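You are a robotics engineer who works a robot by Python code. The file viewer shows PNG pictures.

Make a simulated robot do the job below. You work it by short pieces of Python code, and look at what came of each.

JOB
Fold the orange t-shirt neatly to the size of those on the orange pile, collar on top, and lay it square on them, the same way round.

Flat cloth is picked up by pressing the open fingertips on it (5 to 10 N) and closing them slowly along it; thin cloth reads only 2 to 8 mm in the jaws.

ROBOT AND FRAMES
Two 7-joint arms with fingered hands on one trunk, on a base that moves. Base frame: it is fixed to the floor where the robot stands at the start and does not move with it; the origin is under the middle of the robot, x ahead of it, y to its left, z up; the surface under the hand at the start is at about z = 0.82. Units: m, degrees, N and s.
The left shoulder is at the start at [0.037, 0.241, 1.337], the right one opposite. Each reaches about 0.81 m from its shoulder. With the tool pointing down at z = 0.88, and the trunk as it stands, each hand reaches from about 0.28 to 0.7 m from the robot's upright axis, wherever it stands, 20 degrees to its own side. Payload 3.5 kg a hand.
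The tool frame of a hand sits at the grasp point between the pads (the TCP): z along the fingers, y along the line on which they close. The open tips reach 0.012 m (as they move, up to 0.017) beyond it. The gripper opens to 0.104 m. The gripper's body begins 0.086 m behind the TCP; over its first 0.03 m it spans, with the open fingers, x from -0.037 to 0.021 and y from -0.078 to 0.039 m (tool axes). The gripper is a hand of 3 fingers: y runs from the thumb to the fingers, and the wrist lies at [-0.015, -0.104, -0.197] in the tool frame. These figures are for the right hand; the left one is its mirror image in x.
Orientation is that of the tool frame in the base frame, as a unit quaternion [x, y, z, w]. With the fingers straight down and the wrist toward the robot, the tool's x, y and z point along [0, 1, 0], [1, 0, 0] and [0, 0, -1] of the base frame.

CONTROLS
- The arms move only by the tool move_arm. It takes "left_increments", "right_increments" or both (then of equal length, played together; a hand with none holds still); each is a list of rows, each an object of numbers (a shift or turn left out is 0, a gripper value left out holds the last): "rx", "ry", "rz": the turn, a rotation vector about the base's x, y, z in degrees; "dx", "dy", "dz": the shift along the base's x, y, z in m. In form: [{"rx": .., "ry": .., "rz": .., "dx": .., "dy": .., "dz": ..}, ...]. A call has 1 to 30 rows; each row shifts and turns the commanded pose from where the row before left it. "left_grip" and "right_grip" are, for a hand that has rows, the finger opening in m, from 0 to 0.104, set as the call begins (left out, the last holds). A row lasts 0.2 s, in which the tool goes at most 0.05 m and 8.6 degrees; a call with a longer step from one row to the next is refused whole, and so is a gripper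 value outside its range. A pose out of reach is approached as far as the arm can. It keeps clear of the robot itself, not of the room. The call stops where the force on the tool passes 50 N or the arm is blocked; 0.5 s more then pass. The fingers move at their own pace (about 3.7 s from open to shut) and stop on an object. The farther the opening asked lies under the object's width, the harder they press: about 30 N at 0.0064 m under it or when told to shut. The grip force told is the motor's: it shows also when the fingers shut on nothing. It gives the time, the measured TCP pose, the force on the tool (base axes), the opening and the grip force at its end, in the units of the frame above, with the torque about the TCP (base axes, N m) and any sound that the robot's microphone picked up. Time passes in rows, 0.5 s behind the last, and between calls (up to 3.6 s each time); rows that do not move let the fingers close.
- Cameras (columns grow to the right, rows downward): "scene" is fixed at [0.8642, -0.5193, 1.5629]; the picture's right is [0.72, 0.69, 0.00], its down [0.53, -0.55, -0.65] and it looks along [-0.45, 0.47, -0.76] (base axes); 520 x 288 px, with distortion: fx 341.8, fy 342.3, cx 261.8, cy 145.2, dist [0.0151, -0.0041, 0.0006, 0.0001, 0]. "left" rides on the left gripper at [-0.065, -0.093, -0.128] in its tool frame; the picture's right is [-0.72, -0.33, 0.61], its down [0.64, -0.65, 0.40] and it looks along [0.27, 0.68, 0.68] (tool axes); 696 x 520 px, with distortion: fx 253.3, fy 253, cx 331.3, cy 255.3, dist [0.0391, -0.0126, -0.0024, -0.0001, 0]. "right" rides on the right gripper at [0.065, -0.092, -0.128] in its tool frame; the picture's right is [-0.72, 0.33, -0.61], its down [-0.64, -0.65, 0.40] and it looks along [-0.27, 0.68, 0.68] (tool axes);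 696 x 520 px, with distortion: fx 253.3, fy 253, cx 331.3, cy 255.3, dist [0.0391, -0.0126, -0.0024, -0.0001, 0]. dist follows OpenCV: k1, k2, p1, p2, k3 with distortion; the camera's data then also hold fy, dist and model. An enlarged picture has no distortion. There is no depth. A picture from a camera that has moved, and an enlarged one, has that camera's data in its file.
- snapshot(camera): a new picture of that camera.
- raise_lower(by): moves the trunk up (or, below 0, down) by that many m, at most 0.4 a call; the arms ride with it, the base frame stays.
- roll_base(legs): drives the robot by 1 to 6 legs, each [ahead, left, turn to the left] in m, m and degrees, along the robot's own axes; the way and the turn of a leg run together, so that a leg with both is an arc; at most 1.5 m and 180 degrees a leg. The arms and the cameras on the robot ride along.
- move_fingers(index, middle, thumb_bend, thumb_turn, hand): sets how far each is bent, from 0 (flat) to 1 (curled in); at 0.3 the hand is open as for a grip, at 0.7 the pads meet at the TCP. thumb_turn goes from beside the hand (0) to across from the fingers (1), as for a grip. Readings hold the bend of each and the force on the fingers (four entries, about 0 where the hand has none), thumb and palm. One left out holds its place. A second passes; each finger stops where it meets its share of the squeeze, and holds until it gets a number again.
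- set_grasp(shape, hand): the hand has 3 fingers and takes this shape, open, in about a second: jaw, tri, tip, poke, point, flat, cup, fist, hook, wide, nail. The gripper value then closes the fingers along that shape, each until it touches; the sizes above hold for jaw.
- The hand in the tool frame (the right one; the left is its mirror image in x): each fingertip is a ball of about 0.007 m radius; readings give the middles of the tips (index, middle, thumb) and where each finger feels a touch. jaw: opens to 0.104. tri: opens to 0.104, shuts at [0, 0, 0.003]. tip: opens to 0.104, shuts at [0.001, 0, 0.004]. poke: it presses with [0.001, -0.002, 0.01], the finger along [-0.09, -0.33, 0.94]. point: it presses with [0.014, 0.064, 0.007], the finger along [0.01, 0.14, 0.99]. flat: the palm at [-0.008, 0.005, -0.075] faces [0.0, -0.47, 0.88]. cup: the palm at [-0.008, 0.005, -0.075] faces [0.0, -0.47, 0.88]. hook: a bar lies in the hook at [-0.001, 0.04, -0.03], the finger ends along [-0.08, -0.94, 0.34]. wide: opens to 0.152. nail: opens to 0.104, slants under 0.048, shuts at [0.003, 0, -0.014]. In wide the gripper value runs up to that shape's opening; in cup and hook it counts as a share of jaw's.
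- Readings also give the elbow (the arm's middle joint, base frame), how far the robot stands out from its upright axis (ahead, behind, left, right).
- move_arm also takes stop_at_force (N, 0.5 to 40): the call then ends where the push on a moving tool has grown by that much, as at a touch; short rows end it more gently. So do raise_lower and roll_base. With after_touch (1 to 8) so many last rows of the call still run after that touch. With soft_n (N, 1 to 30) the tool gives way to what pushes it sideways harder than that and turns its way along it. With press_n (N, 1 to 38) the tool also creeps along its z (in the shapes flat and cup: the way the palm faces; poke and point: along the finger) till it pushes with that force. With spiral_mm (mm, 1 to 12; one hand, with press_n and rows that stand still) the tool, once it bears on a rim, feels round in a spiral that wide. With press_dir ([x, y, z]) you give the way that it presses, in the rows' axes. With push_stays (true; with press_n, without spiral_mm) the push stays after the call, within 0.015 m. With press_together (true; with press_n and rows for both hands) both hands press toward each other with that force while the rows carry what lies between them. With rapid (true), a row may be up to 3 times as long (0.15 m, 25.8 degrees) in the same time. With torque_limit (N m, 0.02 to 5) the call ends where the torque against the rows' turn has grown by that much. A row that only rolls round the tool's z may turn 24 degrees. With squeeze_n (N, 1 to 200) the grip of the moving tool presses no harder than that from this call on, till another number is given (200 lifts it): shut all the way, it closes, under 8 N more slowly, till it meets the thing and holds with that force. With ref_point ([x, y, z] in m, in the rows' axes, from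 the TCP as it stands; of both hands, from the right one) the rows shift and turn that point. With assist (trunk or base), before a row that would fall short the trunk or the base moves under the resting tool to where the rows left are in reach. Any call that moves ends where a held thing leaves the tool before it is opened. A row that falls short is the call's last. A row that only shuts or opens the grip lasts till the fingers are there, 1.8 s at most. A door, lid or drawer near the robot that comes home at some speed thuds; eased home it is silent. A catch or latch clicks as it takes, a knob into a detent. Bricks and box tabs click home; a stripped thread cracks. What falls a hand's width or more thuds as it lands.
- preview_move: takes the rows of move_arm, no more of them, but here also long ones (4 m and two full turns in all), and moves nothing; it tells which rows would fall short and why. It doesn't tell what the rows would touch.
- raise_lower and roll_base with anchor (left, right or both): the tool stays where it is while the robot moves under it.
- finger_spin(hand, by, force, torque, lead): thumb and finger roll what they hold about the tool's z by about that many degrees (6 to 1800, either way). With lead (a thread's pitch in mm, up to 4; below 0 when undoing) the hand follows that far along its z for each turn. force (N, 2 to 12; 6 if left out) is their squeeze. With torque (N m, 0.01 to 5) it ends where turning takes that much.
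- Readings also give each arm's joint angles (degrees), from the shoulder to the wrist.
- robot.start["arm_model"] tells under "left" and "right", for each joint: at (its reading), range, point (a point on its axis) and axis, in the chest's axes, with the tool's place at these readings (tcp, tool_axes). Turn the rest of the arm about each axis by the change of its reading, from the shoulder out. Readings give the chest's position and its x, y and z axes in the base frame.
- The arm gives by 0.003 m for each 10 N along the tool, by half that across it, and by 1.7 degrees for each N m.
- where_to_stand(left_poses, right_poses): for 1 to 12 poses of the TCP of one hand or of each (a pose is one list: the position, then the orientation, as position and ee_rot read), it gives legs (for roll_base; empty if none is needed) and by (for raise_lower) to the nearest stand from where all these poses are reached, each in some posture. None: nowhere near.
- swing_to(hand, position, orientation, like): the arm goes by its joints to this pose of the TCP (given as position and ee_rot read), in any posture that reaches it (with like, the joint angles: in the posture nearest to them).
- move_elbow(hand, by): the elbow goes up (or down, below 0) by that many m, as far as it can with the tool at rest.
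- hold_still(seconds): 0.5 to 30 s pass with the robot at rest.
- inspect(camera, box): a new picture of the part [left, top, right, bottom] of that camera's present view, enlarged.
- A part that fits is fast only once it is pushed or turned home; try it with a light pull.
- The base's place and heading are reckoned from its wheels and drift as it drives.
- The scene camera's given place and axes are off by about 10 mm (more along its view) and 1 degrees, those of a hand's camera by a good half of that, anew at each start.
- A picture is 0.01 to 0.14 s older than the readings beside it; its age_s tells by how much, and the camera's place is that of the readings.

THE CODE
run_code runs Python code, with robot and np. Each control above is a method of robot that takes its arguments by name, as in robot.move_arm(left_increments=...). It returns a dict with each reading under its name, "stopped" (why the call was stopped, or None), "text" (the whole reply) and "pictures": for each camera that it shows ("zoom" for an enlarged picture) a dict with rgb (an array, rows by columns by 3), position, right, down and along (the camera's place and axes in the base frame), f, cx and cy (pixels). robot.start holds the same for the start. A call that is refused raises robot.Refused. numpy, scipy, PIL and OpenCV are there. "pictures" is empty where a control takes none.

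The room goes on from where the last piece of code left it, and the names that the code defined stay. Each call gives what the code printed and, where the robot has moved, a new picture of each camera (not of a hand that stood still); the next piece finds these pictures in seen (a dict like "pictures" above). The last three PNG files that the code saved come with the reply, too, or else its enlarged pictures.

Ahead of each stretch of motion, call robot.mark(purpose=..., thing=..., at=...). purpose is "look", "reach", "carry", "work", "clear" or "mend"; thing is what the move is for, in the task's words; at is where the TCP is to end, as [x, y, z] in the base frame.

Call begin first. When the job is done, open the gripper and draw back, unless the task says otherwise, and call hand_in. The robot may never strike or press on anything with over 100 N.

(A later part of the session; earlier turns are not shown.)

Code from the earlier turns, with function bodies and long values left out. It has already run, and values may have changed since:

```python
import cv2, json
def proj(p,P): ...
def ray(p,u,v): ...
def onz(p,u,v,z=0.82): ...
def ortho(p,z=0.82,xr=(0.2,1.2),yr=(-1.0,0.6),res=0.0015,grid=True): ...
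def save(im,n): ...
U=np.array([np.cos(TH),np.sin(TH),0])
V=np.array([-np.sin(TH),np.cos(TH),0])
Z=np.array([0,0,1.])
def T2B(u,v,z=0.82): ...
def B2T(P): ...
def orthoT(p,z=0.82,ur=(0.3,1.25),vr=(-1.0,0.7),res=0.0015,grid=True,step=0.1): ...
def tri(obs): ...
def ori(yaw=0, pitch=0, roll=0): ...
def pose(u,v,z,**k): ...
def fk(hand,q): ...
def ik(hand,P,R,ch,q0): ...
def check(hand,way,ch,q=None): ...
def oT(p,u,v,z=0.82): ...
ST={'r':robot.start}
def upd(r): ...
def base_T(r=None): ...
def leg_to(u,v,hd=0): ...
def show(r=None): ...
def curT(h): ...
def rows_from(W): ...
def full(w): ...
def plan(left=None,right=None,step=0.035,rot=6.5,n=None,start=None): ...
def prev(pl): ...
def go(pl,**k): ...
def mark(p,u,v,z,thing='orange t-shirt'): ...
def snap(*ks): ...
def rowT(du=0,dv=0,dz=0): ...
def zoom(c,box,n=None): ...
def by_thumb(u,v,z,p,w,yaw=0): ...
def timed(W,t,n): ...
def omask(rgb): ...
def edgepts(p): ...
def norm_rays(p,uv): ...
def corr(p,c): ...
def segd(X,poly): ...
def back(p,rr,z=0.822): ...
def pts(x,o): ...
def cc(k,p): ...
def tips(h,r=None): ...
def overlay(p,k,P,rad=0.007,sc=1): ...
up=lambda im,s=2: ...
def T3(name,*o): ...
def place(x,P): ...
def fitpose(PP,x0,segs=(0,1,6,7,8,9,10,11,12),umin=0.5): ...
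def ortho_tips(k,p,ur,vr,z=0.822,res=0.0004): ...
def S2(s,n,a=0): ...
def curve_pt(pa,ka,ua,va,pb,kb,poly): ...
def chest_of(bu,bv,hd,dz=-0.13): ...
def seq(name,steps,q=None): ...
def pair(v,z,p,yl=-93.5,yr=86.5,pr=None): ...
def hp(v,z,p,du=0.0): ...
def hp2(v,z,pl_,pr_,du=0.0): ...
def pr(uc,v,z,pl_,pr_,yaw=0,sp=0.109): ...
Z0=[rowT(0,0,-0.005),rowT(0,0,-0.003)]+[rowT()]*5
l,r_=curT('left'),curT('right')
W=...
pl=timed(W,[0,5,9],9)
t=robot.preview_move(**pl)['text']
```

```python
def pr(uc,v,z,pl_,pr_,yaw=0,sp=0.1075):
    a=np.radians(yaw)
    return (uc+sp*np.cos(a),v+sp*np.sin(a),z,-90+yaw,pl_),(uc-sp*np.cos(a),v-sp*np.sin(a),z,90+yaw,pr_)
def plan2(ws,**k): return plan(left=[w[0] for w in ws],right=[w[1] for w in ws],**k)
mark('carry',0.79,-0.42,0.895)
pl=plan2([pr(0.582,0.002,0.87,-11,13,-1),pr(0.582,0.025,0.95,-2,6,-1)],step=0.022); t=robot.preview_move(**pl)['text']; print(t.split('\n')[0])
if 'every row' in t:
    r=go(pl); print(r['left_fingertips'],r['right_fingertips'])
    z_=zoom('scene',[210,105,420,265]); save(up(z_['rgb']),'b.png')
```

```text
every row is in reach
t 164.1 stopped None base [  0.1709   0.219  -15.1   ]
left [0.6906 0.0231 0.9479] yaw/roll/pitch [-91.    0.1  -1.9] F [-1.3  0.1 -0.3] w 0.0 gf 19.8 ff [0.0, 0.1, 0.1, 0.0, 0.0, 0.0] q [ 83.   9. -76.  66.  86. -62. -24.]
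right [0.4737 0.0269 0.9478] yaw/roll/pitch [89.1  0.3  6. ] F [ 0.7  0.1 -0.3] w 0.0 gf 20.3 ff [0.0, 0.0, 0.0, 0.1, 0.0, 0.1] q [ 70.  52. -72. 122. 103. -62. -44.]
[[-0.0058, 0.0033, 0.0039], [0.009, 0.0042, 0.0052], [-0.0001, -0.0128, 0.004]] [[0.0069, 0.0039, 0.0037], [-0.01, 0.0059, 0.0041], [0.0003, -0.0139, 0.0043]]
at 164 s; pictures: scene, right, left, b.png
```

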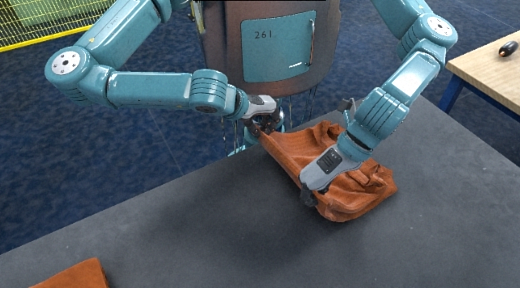

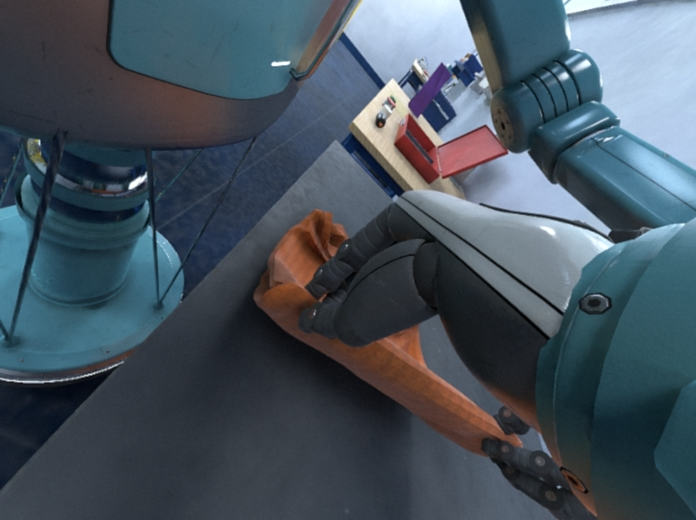

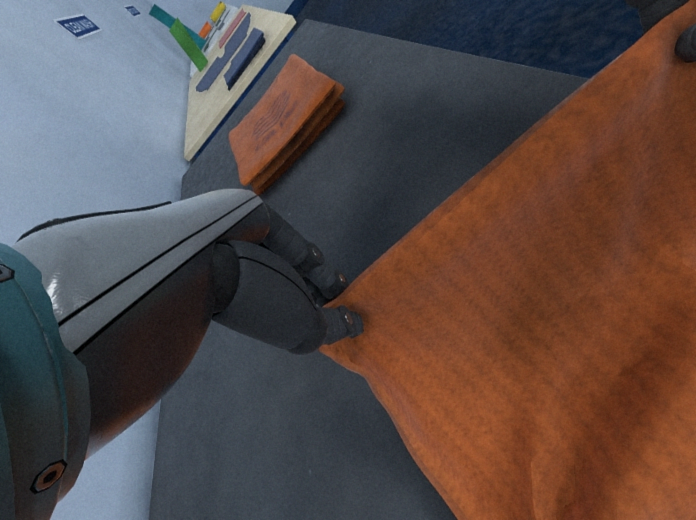

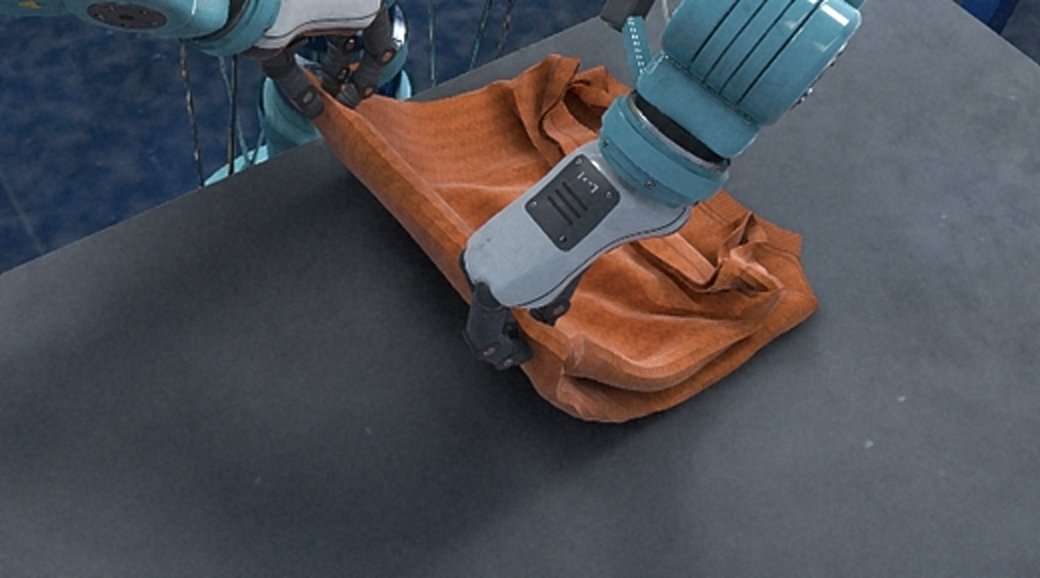

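```python
print(curT('left'), curT('right'), base_T())
import inspect as _i
```

```text
[ 6.90572228e-01  2.31440648e-02  9.47900000e-01 -9.10229847e+01
 -1.86396514e+00  6.86204603e-02] [4.73731144e-01 2.69208687e-02 9.47800000e-01 8.90907861e+01
 5.97953958e+00 3.09707805e-01] [  0.1709   0.219  -15.1   ]
at 164 s; pictures: none, as the robot has not moved
```

```python
S=snap()
for k in S: save(up(S[k]['rgb']) if k=='scene' else S[k]['rgb'],k+'.png')
print({k:v for k,v in ST['r'].items() if k not in('pictures','text')})
```

```text
{'stopped': None, 'time_s': 164.1, 'left_position': [0.6702, -0.1681, 0.9479], 'left_ee_rot': [0.989, -0.148, 0.003, -0.016], 'left_wrist_force': [-1.2, 0.5, -0.3], 'left_moment': [-0.02, -0.09, 0.05], 'left_width': 0.0, 'left_grip_force': 19.8, 'left_shape': 'jaw', 'left_bend': [0.7, 0.7, 0.67, 1.0], 'left_finger forces': [0.0, 0.1, 0.1, 0.0, 0.0, 0.0], 'left_fingertips': [[-0.0058, 0.0033, 0.0039], [0.009, 0.0042, 0.0052], [-0.0001, -0.0128, 0.004]], 'left_joint angles': [82.9, 8.8, -76.0, 65.6, 85.8, -62.0, -24.3], 'left_elbow': [0.665, 0.197, 1.136], 'right_position': [0.4628, -0.1047, 0.9478], 'right_ee_rot': [0.147, 0.988, 0.052, 0.005], 'right_wrist_force': [0.7, -0.1, -0.3], 'right_moment': [0.02, 0.0, -0.02], 'right_width': 0.0, 'right_grip_force': 20.3, 'right_shape': 'jaw', 'right_bend': [0.7, 0.7, 0.67, 1.0], 'right_finger forces': [0.0, 0.0, 0.0, 0.1, 0.0, 0.1], 'right_fingertips': [[0.0069, 0.0039, 0.0037], [-0.01, 0.0059, 0.0041], [0.0003, -0.0139, 0.0043]], 'right_joint angles': [70.0, 52.4, -72.2, 121.6, 102.7, -62.1, -44.5], 'right_elbow': [0.197, -0.364, 1.118], "left joints allow a turn about the tool's z of": [30.0, -130.0], "right joints allow a turn about the tool's z of": [50.0, -170.0], 'trunk travel left (down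, up)': [-0.301, 0.453], 'robot x, y, heading': [0.2246, 0.1634, -31.1], 'stands out': [0.6, 0.24, 0.33, 0.53], 'chest position': [0.2614, 0.1388, 1.2067], 'chest axes': [[0.8472, -0.5159, -0.1268], [0.5201, 0.8541, 0.0001], [0.1083, -0.066, 0.9919]]}
at 164 s; pictures: left.png, right.png, scene.png
```

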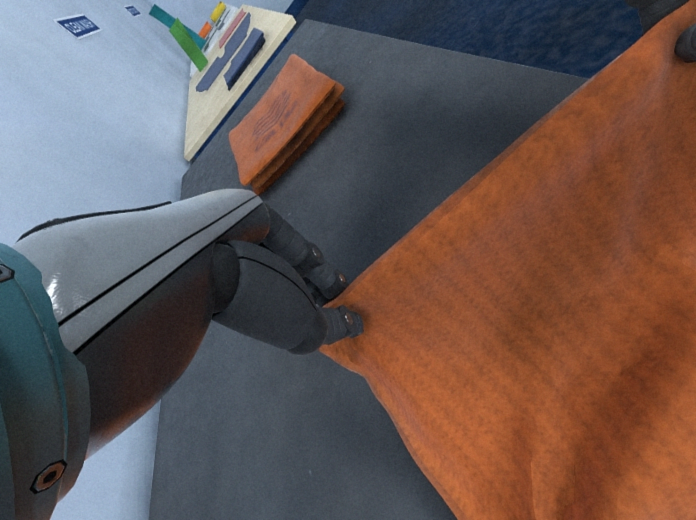

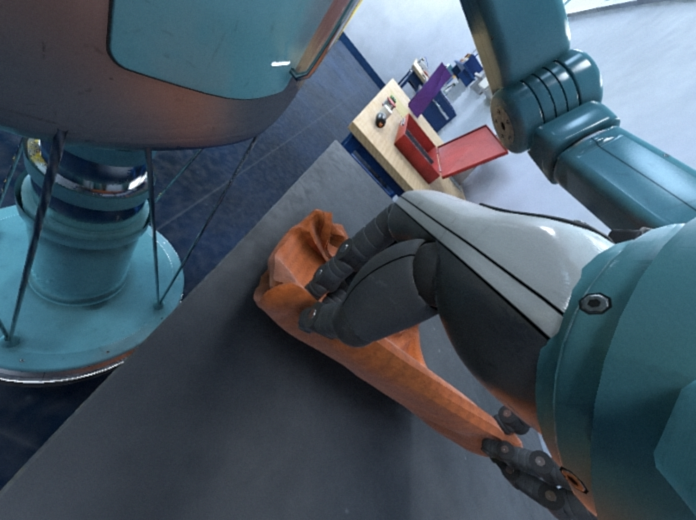

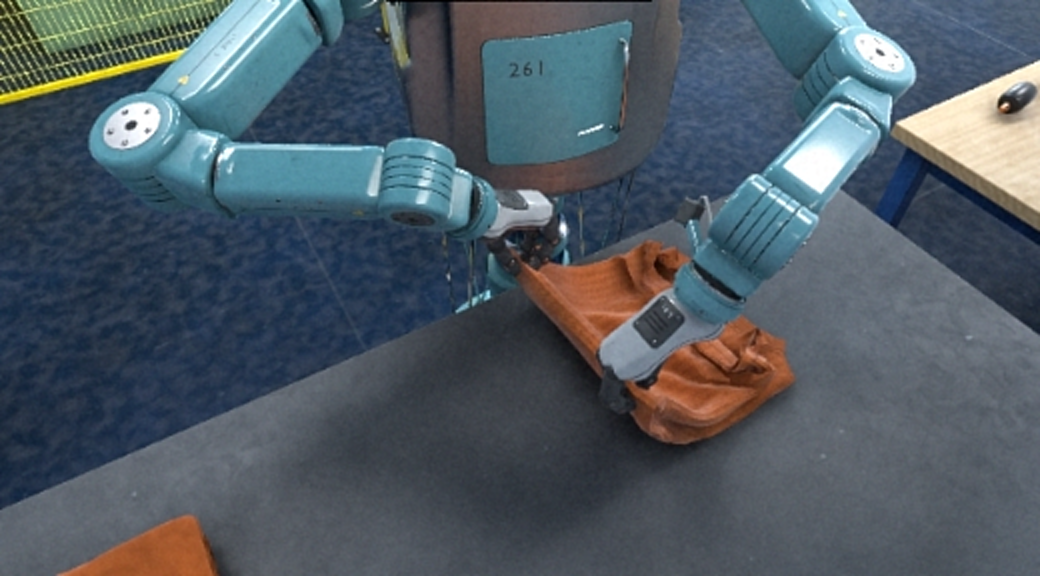

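```python
pl=plan2([pr(0.582,0.05,1.08,20,-5),pr(0.582,0.06,1.25,32,-10)],step=0.025)
t=robot.preview_move(**pl)['text']; print(t[:400], len(pl['left_increments']))
if 'every row' in t:
    mark('carry',0.69,0.06,1.25)
    r=go(pl)
    S=snap(); save(up(S['scene']['rgb']),'scene.png')
```

```text
every row is in reach
left fingertips at the last pose, as now bent (base frame): [[0.672, -0.135, 1.248], [0.685, -0.14, 1.248], [0.681, -0.124, 1.24]]
right fingertips at the last pose, as now bent (base frame): [[0.466, -0.069, 1.245], [0.483, -0.071, 1.245], [0.468, -0.088, 1.248]] 14
t 167.4 stopped None base [  0.1709   0.219  -15.1   ]
left [0.6887 0.0601 1.25  ] yaw/roll/pitch [-90.1  -0.3  32. ] F [-1.  -2.  -2.4] w 0.0 gf 20.3 ff [0.0, 0.0, 0.0, 0.0, 0.0, 0.1] q [ 94.  25. -53.  83. 104. -59. -19.]
right [0.4747 0.0594 1.2502] yaw/roll/pitch [90.1  0.  -9.7] F [-0.2 -0.2 -1. ] w 0.0 gf 19.5 ff [0.0, 0.0, 0.0, 0.0, 0.1, 0.0] q [115.  28. -60. 101. 126. -97. -17.]
at 168 s; pictures: scene, right, left, scene.png
```

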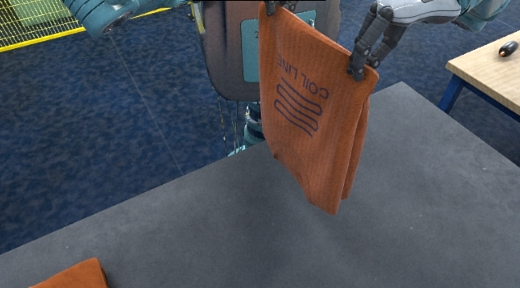

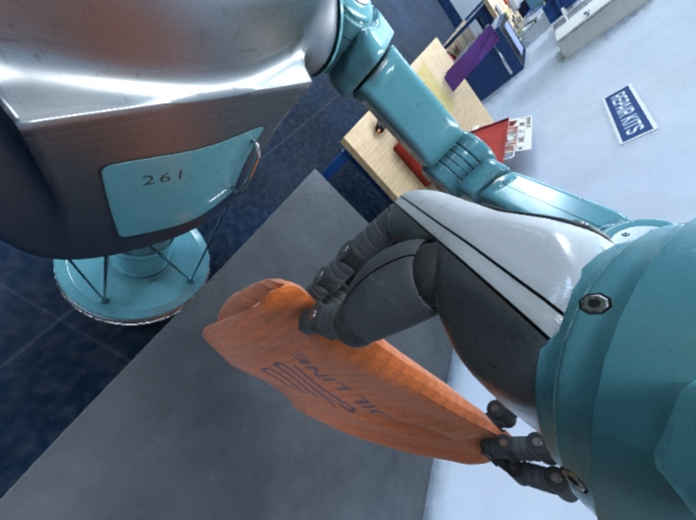

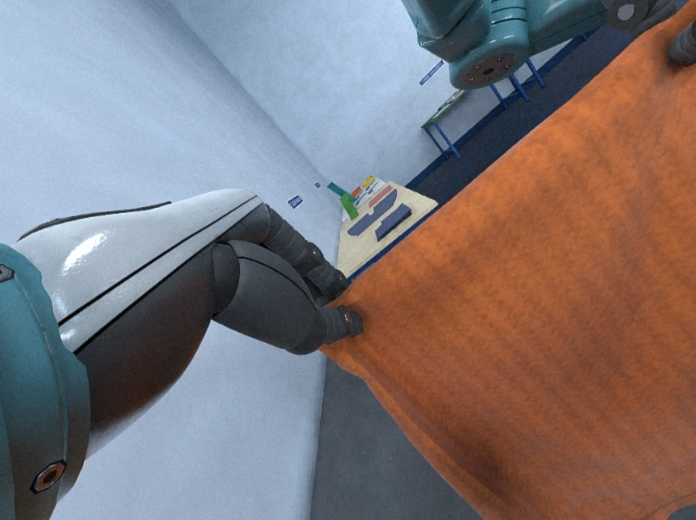

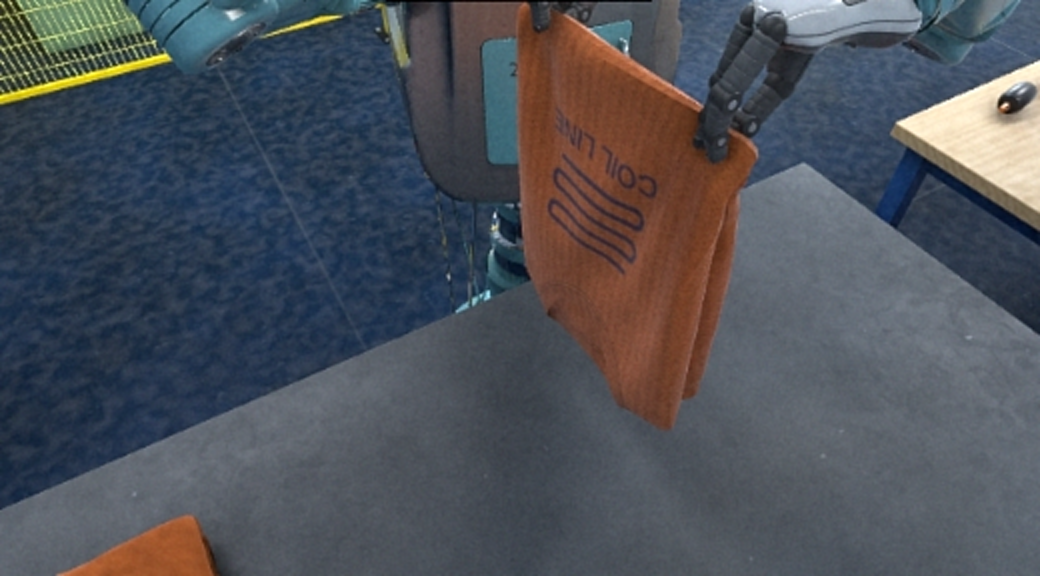

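```python
zs=zoom('scene',[230,0,410,230],'a.png')
zr=zoom('right',[180,250,540,490],'b.png')
def orthoV(p,v,ur=(0.35,0.85),zr=(0.8,1.32),res=0.0007,step=0.05):
    us=np.arange(ur[0],ur[1],res); zs=np.arange(zr[1],zr[0],-res)
    Zz,A=np.meshgrid(zs,us,indexing='ij')
    P=A[...,None]*U+v*V+Zz[...,None]*Z
    uv=np.nan_to_num(proj(p,P),nan=-100).astype(np.float32)
    im=cv2.remap(np.ascontiguousarray(p['rgb']),uv[...,0],uv[...,1],cv2.INTER_CUBIC)
    ov=im.copy()
    for x in np.arange(np.ceil(ur[0]/step)*step,ur[1],step):
        c=int(round((x-ur[0])/res)); cv2.line(ov,(c,0),(c,im.shape[0]),(255,255,255),1)
        for q in (im,ov): cv2.putText(q,'%.2f'%x,(c+2,12),0,0.4,(255,255,0),1)
    for y in np.arange(np.ceil(zr[0]/step)*step,zr[1],step):
        r=int(round((zr[1]-y)/res)); cv2.line(ov,(0,r),(im.shape[1],r),(255,255,255),1)
        for q in (im,ov): cv2.putText(q,'%.2f'%y,(2,r-2),0,0.4,(255,255,0),1)
    return cv2.addWeighted(im,0.75,ov,0.25,0)
save(np.hstack([orthoV(cc('scene',zs),0.045),orthoV(cc('right',zr),0.045)]),'c.png')
print(zs['rgb'].shape,zr['rgb'].shape)
```

```text
(289, 520, 3) (517, 696, 3)
at 168 s; pictures: a.png, b.png, c.png
```

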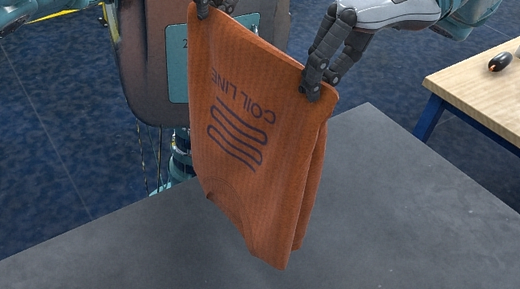

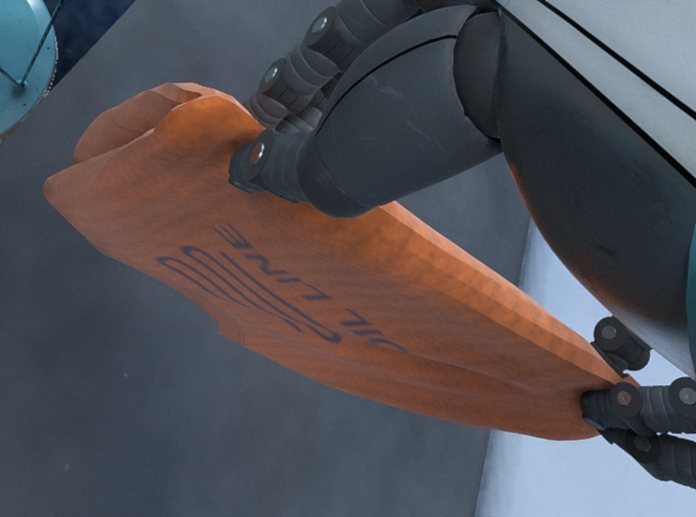

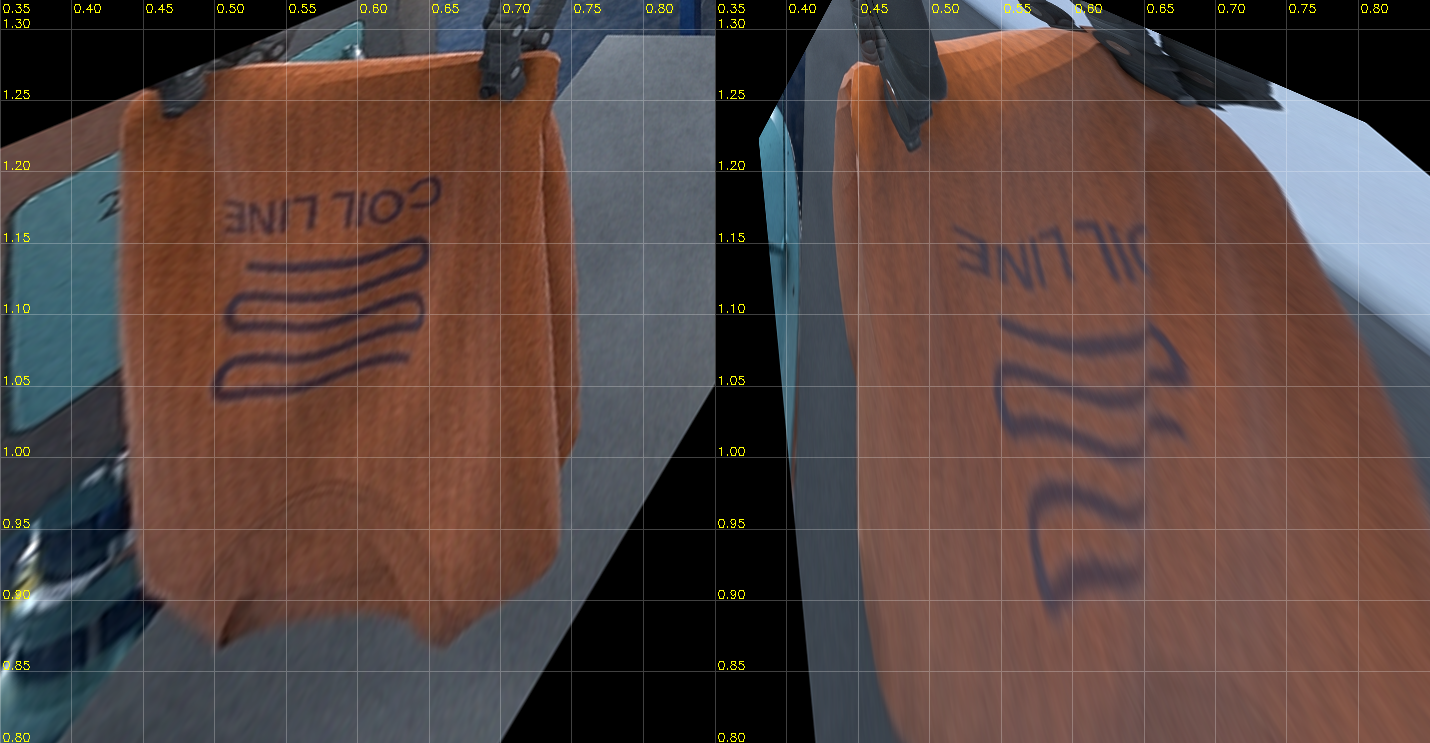

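```python
z1=zoom('scene',[255,135,375,225],'a.png')
z2=zoom('right',[190,270,330,430],'b.png')
z3=zoom('left',[400,350,696,520],'c.png')
print(z1['rgb'].shape,z2['rgb'].shape)
```

```text
(289, 520, 3) (517, 696, 3)
at 168 s; pictures: a.png, b.png, c.png
```

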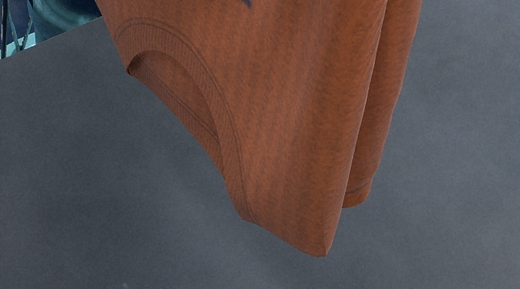

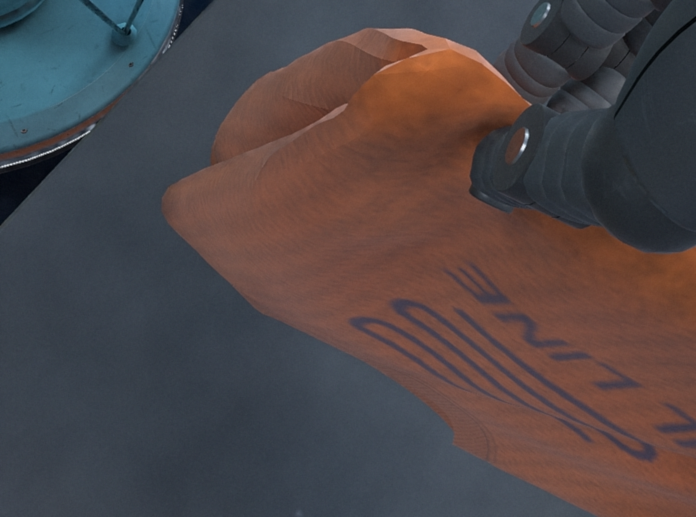

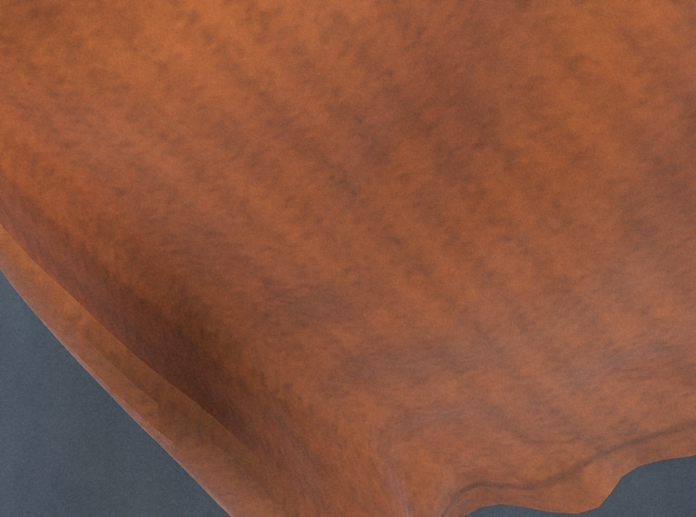

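```python
a=T3('near tip',('scene',z1,127,70),('right',z2,262,313))
b=T3('far tip',('scene',z1,242,218),('right',z2,453,446))
T3('near shoulder',('scene',zs,200,178),('right',z2,163,205))
def onV(k,p,x,y,v):
    q=cc(k,p); d=ray(q,x,y) if 'ray' in globals() else None
    return d
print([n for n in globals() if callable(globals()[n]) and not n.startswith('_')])
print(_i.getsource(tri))
```

```text
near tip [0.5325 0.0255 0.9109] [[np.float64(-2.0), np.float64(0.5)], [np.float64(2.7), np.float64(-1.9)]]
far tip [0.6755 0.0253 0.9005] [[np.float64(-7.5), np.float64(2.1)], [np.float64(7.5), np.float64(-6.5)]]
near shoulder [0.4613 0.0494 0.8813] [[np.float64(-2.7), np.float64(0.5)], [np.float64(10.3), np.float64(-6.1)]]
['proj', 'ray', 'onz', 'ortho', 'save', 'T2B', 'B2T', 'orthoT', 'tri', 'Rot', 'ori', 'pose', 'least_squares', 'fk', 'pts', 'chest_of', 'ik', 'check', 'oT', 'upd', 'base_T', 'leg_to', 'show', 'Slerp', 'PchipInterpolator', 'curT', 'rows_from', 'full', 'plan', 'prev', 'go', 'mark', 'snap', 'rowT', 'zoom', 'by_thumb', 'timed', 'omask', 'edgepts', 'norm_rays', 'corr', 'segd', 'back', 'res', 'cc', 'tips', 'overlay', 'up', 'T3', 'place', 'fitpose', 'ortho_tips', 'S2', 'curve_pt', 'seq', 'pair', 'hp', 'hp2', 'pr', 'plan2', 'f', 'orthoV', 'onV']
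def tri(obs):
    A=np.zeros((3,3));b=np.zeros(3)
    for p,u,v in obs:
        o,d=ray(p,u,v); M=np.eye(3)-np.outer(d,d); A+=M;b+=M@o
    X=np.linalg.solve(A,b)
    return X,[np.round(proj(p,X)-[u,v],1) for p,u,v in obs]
at 168 s; pictures: none, as the robot has not moved
```

```python
print('cams',B2T(np.array(cc('right',z2)['position'])),B2T(np.array(cc('scene',z1)['position'])),B2T(np.array(cc('left',z3)['position'])))
for z in (0.87,0.885,0.90,0.915):
    print(z)
    for n,k,p,x,y in (('near tip','right',z2,262,313),('near tip','scene',z1,127,70),('far tip','right',z2,453,446),('far tip','scene',z1,242,218),('near sh','right',z2,163,205),('far sh','scene',z1,325,256),('hem far','scene',z1,358,207),('hem L','left',z3,600,510),('hem L2','left',z3,690,456),('hem L3','left',z3,480,508)):
        print('  ',n,k,np.round(B2T(onz(cc(k,p),x,y,z)),3))
```

```text
cams [ 0.41476129 -0.01423038  1.40146659] [ 0.96932633 -0.25886306  1.5502041 ] [0.62654935 0.20809786 1.31232469]
0.87
   near tip right [0.542 0.027 0.87 ]
   near tip scene [0.505 0.045 0.87 ]
   far tip right [0.689 0.022 0.87 ]
   far tip scene [0.663 0.044 0.87 ]
   near sh right [0.46  0.045 0.87 ]
   far sh scene [0.717 0.076 0.87 ]
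   hem far scene [0.698 0.122 0.87 ]
   hem L left [0.628 0.053 0.87 ]
   hem L2 left [0.588 0.047 0.87 ]
   hem L3 left [0.666 0.043 0.87 ]
0.885
   near tip right [0.538 0.026 0.885]
   near tip scene [0.515 0.039 0.885]
   far tip right [0.681 0.021 0.885]
   far tip scene [0.67  0.038 0.885]
   near sh right [0.459 0.044 0.885]
   far sh scene [0.723 0.069 0.885]
   hem far scene [0.704 0.113 0.885]
   hem L left [0.627 0.058 0.885]
   hem L2 left [0.589 0.053 0.885]
   hem L3 left [0.665 0.048 0.885]
0.9
   near tip right [0.535 0.025 0.9  ]
   near tip scene [0.526 0.032 0.9  ]
   far tip right [0.673 0.02  0.9  ]
   far tip scene [0.677 0.031 0.9  ]
   near sh right [0.457 0.042 0.9  ]
   far sh scene [0.729 0.061 0.9  ]
   hem far scene [0.71  0.105 0.9  ]
   hem L left [0.627 0.063 0.9  ]
   hem L2 left [0.59  0.058 0.9  ]
   hem L3 left [0.663 0.054 0.9  ]
0.915
   near tip right [0.531 0.024 0.915]
   near tip scene [0.536 0.025 0.915]
   far tip right [0.666 0.019 0.915]
   far tip scene [0.683 0.024 0.915]
   near sh right [0.456 0.04  0.915]
   far sh scene [0.734 0.054 0.915]
   hem far scene [0.716 0.096 0.915]
   hem L left [0.627 0.069 0.915]
   hem L2 left [0.591 0.064 0.915]
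   hem L3 left [0.662 0.059 0.915]
at 168 s; pictures: none, as the robot has not moved
```

```python
way=[(0.668,-0.765,1.26,35,-10),(0.668,-0.745,1.19,35,-12),(0.671,-0.585,1.07,35,-25),(0.675,-0.485,0.98,36,-33),(0.678,-0.42,0.895,38,-40)]
for b in [(0.21,-0.44,-18),(0.21,-0.40,-18),(0.21,-0.42,-12),(0.215,-0.38,-15),(0.2,-0.40,-24),(0.215,-0.44,-8)]:
    seq(str(b),[(b,)+pr(*w,yaw=-2) for w in way])
```

```text
-- (0.21, -0.44, -18)
(0.21, -0.44, -18) | l [106, -8, -53, 27, 109, -58, -47] e0/0 el[0.61, -0.39, 1.27] | r [127, 41, -82, 82, 134, -103, -50] e0/0 el[0.35, -0.93, 1.33]
(0.21, -0.44, -18) | l [93, 2, -55, 49, 105, -52, -40] e0/0 el[0.64, -0.34, 1.2] | r [121, 44, -85, 96, 129, -93, -47] e0/0 el[0.35, -0.94, 1.3]
(0.21, -0.44, -18) | l [66, 29, -45, 83, 102, -54, -44] e0/0 el[0.63, -0.19, 1.08] | r [114, 18, -92, 106, 110, -78, -19] e0/0 el[0.45, -0.84, 1.29]
(0.21, -0.44, -18) | l [46, 35, -29, 84, 107, -62, -62] e0/0 el[0.58, -0.14, 1.02] | r [104, -5, -97, 93, 97, -78, -9] e0/0 el[0.51, -0.73, 1.24]
(0.21, -0.44, -18) | l [36, 33, -17, 72, 109, -72, -81] e0/0 el[0.54, -0.13, 0.99] | r [81, -23, -93, 70, 74, -91, -12] e0/0 el[0.49, -0.63, 1.13]
-- (0.21, -0.4, -18)
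(0.21, -0.4, -18) | l [109, -18, -45, 11, 105, -56, -54] e9/3 el[0.58, -0.39, 1.28] | r [129, 44, -87, 78, 134, -106, -57] e0/0 el[0.34, -0.89, 1.33]
(0.21, -0.4, -18) | l [106, -20, -38, 2, 103, -60, -66] e3/1 el[0.58, -0.39, 1.27] | r [123, 48, -89, 92, 130, -95, -54] e0/0 el[0.33, -0.91, 1.3]
(0.21, -0.4, -18) | l [93, -4, -38, 2, 109, -82, -84] e42/13 el[0.63, -0.33, 1.21] | r [114, 25, -93, 108, 111, -79, -24] e0/0 el[0.43, -0.83, 1.29]
(0.21, -0.4, -18) | l [81, 7, -35, 2, 113, -91, -99] e46/15 el[0.64, -0.27, 1.14] | r [105, 2, -98, 99, 97, -77, -10] e0/0 el[0.5, -0.73, 1.24]
(0.21, -0.4, -18) | l [70, 14, -29, 2, 113, -93, -112] e34/11 el[0.63, -0.22, 1.09] | r [88, -16, -99, 80, 82, -85, -9] e0/0 el[0.5, -0.63, 1.16]
-- (0.21, -0.42, -12)
(0.21, -0.42, -12) | l [109, -22, -43, 11, 105, -55, -56] e16/5 el[0.56, -0.39, 1.28] | r [130, 52, -85, 87, 134, -105, -49] e0/0 el[0.36, -0.92, 1.32]
(0.21, -0.42, -12) | l [102, -21, -47, 12, 110, -57, -62] e3/1 el[0.57, -0.38, 1.25] | r [124, 56, -88, 100, 130, -95, -47] e0/0 el[0.35, -0.93, 1.29]
(0.21, -0.42, -12) | l [93, -9, -40, 2, 111, -81, -85] e33/11 el[0.61, -0.32, 1.21] | r [115, 30, -92, 114, 110, -78, -17] e0/0 el[0.46, -0.85, 1.29]
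(0.21, -0.42, -12) | l [82, 2, -36, 2, 112, -89, -99] e37/12 el[0.62, -0.27, 1.15] | r [105, 5, -98, 102, 97, -77, -4] e0/0 el[0.53, -0.73, 1.24]
(0.21, -0.42, -12) | l [71, 9, -29, 2, 110, -91, -112] e25/8 el[0.61, -0.22, 1.1] | r [89, -12, -100, 83, 83, -84, -4] e0/0 el[0.53, -0.64, 1.16]
-- (0.215, -0.38, -15)
(0.215, -0.38, -15) | l [109, -23, -46, 11, 106, -51, -54] e21/6 el[0.56, -0.37, 1.28] | r [131, 50, -89, 80, 135, -107, -58] e0/0 el[0.34, -0.88, 1.33]
(0.215, -0.38, -15) | l [102, -22, -46, 11, 107, -53, -60] e7/2 el[0.58, -0.36, 1.25] | r [126, 55, -91, 94, 130, -97, -55] e0/0 el[0.33, -0.9, 1.3]
(0.215, -0.38, -15) | l [93, -10, -40, 2, 110, -77, -83] e34/11 el[0.62, -0.31, 1.21] | r [115, 33, -93, 113, 111, -79, -24] e0/0 el[0.44, -0.83, 1.29]
(0.215, -0.38, -15) | l [82, 1, -36, 2, 112, -87, -98] e41/13 el[0.63, -0.25, 1.15] | r [106, 9, -99, 106, 97, -77, -8] e0/0 el[0.51, -0.73, 1.25]
(0.215, -0.38, -15) | l [71, 8, -30, 2, 112, -89, -111] e31/10 el[0.63, -0.21, 1.09] | r [91, -8, -101, 88, 84, -82, -5] e0/0 el[0.52, -0.64, 1.17]
-- (0.2, -0.4, -24)
(0.2, -0.4, -24) | l [109, -11, -47, 12, 106, -59, -53] e0/0 el[0.59, -0.4, 1.29] | r [127, 32, -87, 67, 134, -106, -63] e0/0 el[0.33, -0.87, 1.34]
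(0.2, -0.4, -24) | l [93, 3, -53, 46, 101, -52, -40] e0/0 el[0.64, -0.34, 1.2] | r [121, 36, -89, 82, 130, -95, -59] e0/0 el[0.32, -0.89, 1.31]
(0.2, -0.4, -24) | l [65, 31, -43, 83, 100, -52, -41] e0/0 el[0.64, -0.18, 1.08] | r [113, 16, -92, 99, 112, -79, -30] e0/0 el[0.41, -0.82, 1.29]
(0.2, -0.4, -24) | l [44, 37, -26, 86, 105, -59, -59] e0/0 el[0.59, -0.12, 1.02] | r [103, -6, -97, 89, 98, -79, -18] e0/0 el[0.46, -0.71, 1.23]
(0.2, -0.4, -24) | l [31, 34, -13, 76, 108, -68, -78] e0/0 el[0.55, -0.11, 0.99] | r [78, -23, -90, 70, 70, -93, -20] e1/0 el[0.46, -0.62, 1.12]
-- (0.215, -0.44, -8)
(0.215, -0.44, -8) | l [112, -23, -79, 12, 145, -53, -59] e16/5 el[0.56, -0.39, 1.28] | r [130, 57, -82, 94, 135, -104, -42] e0/0 el[0.38, -0.95, 1.31]
(0.215, -0.44, -8) | l [103, -23, -59, 11, 123, -57, -64] e4/1 el[0.57, -0.39, 1.25] | r [125, 61, -85, 107, 130, -94, -41] e0/0 el[0.37, -0.96, 1.29]
(0.215, -0.44, -8) | l [93, -11, -45, 2, 116, -81, -85] e31/10 el[0.6, -0.33, 1.2] | r [115, 32, -92, 118, 109, -78, -11] e0/0 el[0.49, -0.86, 1.29]
(0.215, -0.44, -8) | l [82, 0, -38, 2, 113, -90, -99] e34/11 el[0.61, -0.27, 1.15] | r [105, 7, -99, 105, 96, -77, 1] e0/0 el[0.55, -0.74, 1.24]
(0.215, -0.44, -8) | l [72, 7, -30, 2, 109, -91, -112] e21/7 el[0.6, -0.23, 1.1] | r [90, -11, -100, 84, 84, -83, 0] e0/0 el[0.55, -0.64, 1.16]
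at 168 s; pictures: none, as the robot has not moved
```

```python
def test(b,way):
    q={h:np.array(ST['r'][h+'_joint angles'],float) for h in ('left','right')}
    out=[]
    for w in way:
        l,r_=pr(*w,yaw=-2); ch=chest_of(*b); row=[]
        for h,ww in (('left',l),('right',r_)):
            ww=full(ww); q[h],e,er,el=ik(h,T2B(*ww[:3]),ori(*ww[3:6]),ch,q[h]); row.append(e*1000)
        out.append((round(q['left'][3]),round(q['left'][1]),round(q['right'][1]),round(q['right'][5]),round(max(row))))
    print(b,out)
for pe in (-40,-33):
  for p0 in (35,42):
    way=[(0.668,-0.76,1.25,p0,-10),(0.668,-0.745,1.19,p0,-12),(0.671,-0.585,1.07,38,-22),(0.675,-0.485,0.98,38,-28),(0.678,-0.42,0.895,38,pe)]
    print(pe,p0)
    for b in [(0.21,-0.44,-18),(0.22,-0.42,-18),(0.22,-0.41,-21),(0.22,-0.40,-24),(0.22,-0.42,-18,-0.17),(0.22,-0.42,-18,-0.09)]:
        test(b,way)
ps=lambda w:[float(a) for a in list(T2B(*w[:3]))+list(ori(*full(w)[3:6]).as_quat())]
way=[(0.668,-0.76,1.25,38,-10),(0.668,-0.745,1.19,38,-12),(0.671,-0.585,1.07,38,-22),(0.675,-0.485,0.98,38,-30),(0.678,-0.42,0.895,38,-38)]
print(robot.where_to_stand(left_poses=[ps(pr(*w,yaw=-2)[0]) for w in way],right_poses=[ps(pr(*w,yaw=-2)[1]) for w in way])['text'])
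```

```text
-40 35
(0.21, -0.44, -18) [(33, -5, 42, -101, 0), (49, 2, 44, -93, 0), (83, 28, 20, -77, 0), (83, 34, -2, -75, 0), (72, 32, -23, -91, 0)]
(0.22, -0.42, -18) [(28, -9, 45, -103, 0), (47, -1, 48, -94, 0), (84, 27, 25, -77, 0), (85, 33, 2, -74, 0), (75, 32, -19, -86, 0)]
(0.22, -0.41, -21) [(36, -4, 41, -103, 0), (51, 3, 44, -94, 0), (87, 30, 22, -77, 0), (88, 36, 1, -75, 0), (79, 34, -20, -87, 0)]
(0.22, -0.4, -24) [(41, 0, 37, -104, 0), (55, 6, 40, -95, 0), (89, 33, 20, -78, 0), (91, 39, -1, -75, 0), (82, 35, -22, -87, 0)]
(0.22, -0.42, -18, -0.17) [(12, -16, 41, -107, 2), (42, -3, 45, -98, 0), (84, 27, 24, -80, 0), (89, 35, 3, -76, 0), (81, 34, -19, -86, 0)]
(0.22, -0.42, -18, -0.09) [(27, -10, 47, -99, 0), (44, -2, 49, -90, 0), (78, 24, 25, -75, 0), (78, 29, 2, -74, 0), (64, 27, -19, -86, 0)]
-40 42
(0.21, -0.44, -18) [(43, -2, 42, -101, 0), (55, 4, 44, -93, 0), (83, 28, 20, -77, 0), (83, 33, -2, -75, 0), (72, 32, -23, -91, 0)]
(0.22, -0.42, -18) [(40, -5, 45, -103, 0), (53, 1, 48, -94, 0), (84, 27, 25, -77, 0), (85, 33, 2, -74, 0), (75, 32, -19, -86, 0)]
(0.22, -0.41, -21) [(45, -1, 41, -103, 0), (56, 5, 44, -94, 0), (87, 30, 22, -77, 0), (88, 36, 1, -75, 0), (79, 33, -20, -87, 0)]
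(0.22, -0.4, -24) [(50, 3, 37, -104, 0), (60, 8, 40, -95, 0), (89, 33, 20, -78, 0), (91, 38, -1, -75, 0), (82, 35, -22, -87, 0)]
(0.22, -0.42, -18, -0.17) [(31, -8, 41, -107, 0), (49, 0, 45, -98, 0), (84, 27, 24, -80, 0), (89, 35, 3, -76, 0), (81, 34, -19, -86, 0)]
(0.22, -0.42, -18, -0.09) [(38, -5, 47, -99, 0), (49, 0, 49, -90, 0), (78, 24, 25, -75, 0), (78, 29, 2, -74, 0), (64, 27, -19, -86, 0)]
-33 35
(0.21, -0.44, -18) [(33, -5, 42, -101, 0), (49, 2, 44, -93, 0), (83, 28, 20, -77, 0), (83, 34, -2, -75, 0), (72, 32, -18, -81, 0)]
(0.22, -0.42, -18) [(28, -9, 45, -103, 0), (47, -1, 48, -94, 0), (84, 27, 25, -77, 0), (85, 33, 2, -74, 0), (75, 32, -13, -80, 0)]
(0.22, -0.41, -21) [(36, -4, 41, -103, 0), (51, 3, 44, -94, 0), (87, 30, 22, -77, 0), (88, 36, 1, -75, 0), (79, 34, -15, -81, 0)]
(0.22, -0.4, -24) [(41, 0, 37, -104, 0), (55, 6, 40, -95, 0), (89, 33, 20, -78, 0), (91, 39, -1, -75, 0), (82, 35, -17, -81, 0)]
(0.22, -0.42, -18, -0.17) [(12, -16, 41, -107, 2), (42, -3, 45, -98, 0), (84, 27, 24, -80, 0), (89, 35, 3, -76, 0), (81, 34, -13, -80, 0)]
(0.22, -0.42, -18, -0.09) [(27, -10, 47, -99, 0), (44, -2, 49, -90, 0), (78, 24, 25, -75, 0), (78, 29, 2, -74, 0), (64, 27, -14, -80, 0)]
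-33 42
(0.21, -0.44, -18) [(43, -2, 42, -101, 0), (55, 4, 44, -93, 0), (83, 28, 20, -77, 0), (83, 33, -2, -75, 0), (72, 32, -18, -81, 0)]
(0.22, -0.42, -18) [(40, -5, 45, -103, 0), (53, 1, 48, -94, 0), (84, 27, 25, -77, 0), (85, 33, 2, -74, 0), (75, 32, -13, -80, 0)]
(0.22, -0.41, -21) [(45, -1, 41, -103, 0), (56, 5, 44, -94, 0), (87, 30, 22, -77, 0), (88, 36, 1, -75, 0), (79, 33, -15, -81, 0)]
(0.22, -0.4, -24) [(50, 3, 37, -104, 0), (60, 8, 40, -95, 0), (89, 33, 20, -78, 0), (91, 38, -1, -75, 0), (82, 35, -17, -81, 0)]
(0.22, -0.42, -18, -0.17) [(31, -8, 41, -107, 0), (49, 0, 45, -98, 0), (84, 27, 24, -80, 0), (89, 35, 3, -76, 0), (81, 34, -13, -80, 0)]
(0.22, -0.42, -18, -0.09) [(38, -5, 47, -99, 0), (49, 0, 49, -90, 0), (78, 24, 25, -75, 0), (78, 29, 2, -74, 0), (64, 27, -14, -80, 0)]
legs: [[0.3, -0.675, 0.0], [0.0, 0.0, 15.0]]
by: 0.0
at 168 s; pictures: scene
```

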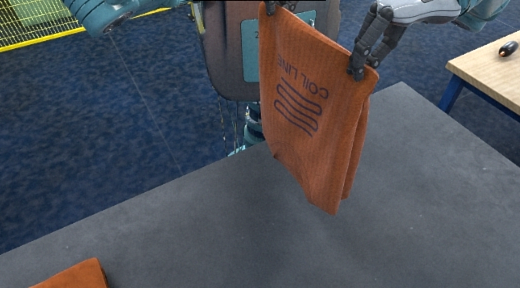

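```python
lg=leg_to(0.213,-0.42,-20); print(lg)
mark('carry',0.713,-0.623,1.25)
r=upd(robot.roll_base(legs=[lg])); show(); print(r['text'][:300])
```

```text
[0.2329255293642368, -0.5967116253512411, -4.899999999999999]
t 172.3 stopped None base [  0.2075  -0.4259 -20.8   ]
left [ 0.7111 -0.6318  1.2499] yaw/roll/pitch [-95.3  -0.2  32. ] F [-0.6 -1.6 -2.8] w 0.0 gf 19.9 ff [0.0, 0.0, 0.0, 0.0, 0.0, 0.0] q [ 94.  25. -53.  83. 104. -60. -19.]
right [ 0.4977 -0.6131  1.2495] yaw/roll/pitch [84.9  0.  -9.8] F [-0.2 -0.1 -1.3] w 0.0 gf 19.7 ff [0.0, 0.1, 0.0, 0.0, 0.0, 0.0] q [115.  28. -60. 101. 126. -96. -17.]
time_s: 172.3
left_position: [0.5094, -0.8033, 1.2499]
left_ee_rot: [0.945, -0.177, -0.053, 0.271]
left_wrist_force: [-1.0, -1.4, -2.8]
left_moment: [-0.1, 0.06, -0.03]
left_width: 0.0
left_grip_force: 19.9
left_shape: jaw
left_bend: [0.7, 0.7, 0.67, 1.0]
left_finger forces: [0.0, 0.0, 0.0, 0.0, 0.0
at 173 s; pictures: scene, right, left
```

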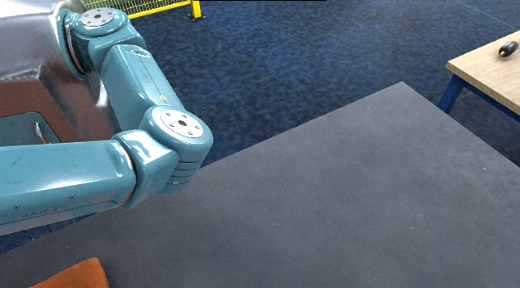

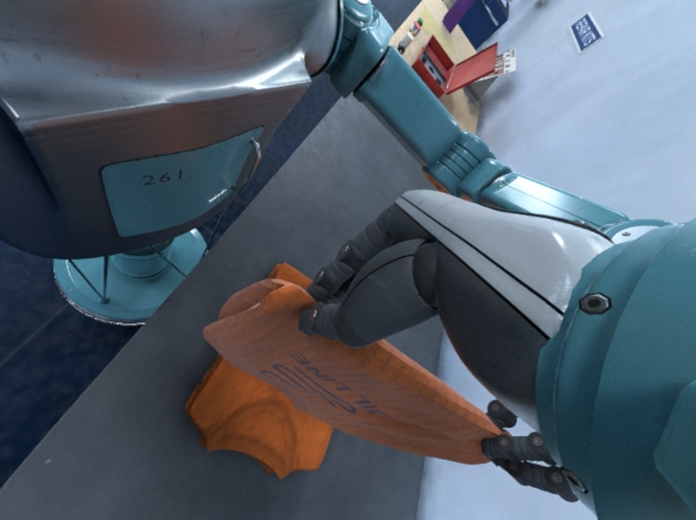

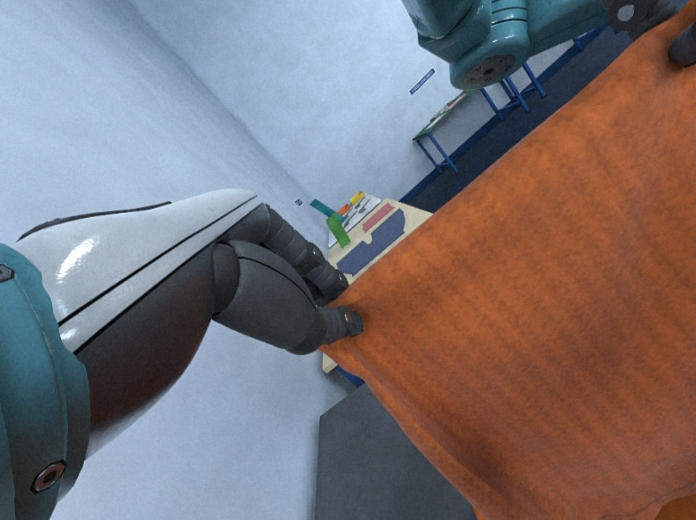

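```python
R1=zoom('right',[150,240,400,500],'a.png')
Rf=snap('right')['right']
im=orthoT(cc('right',R1),z=0.868,ur=(0.45,0.92),vr=(-0.86,-0.33),res=0.0006,step=0.05)
save(im,'b.png')
save(orthoT(cc('right',Rf),z=0.82,ur=(0.25,1.25),vr=(-1.2,0.7),res=0.0018),'c.png')
print(B2T(np.array(R1['position'])))
```

```text
[ 0.42776768 -0.67660165  1.3904    ]
at 174 s; pictures: a.png, b.png, c.png
```

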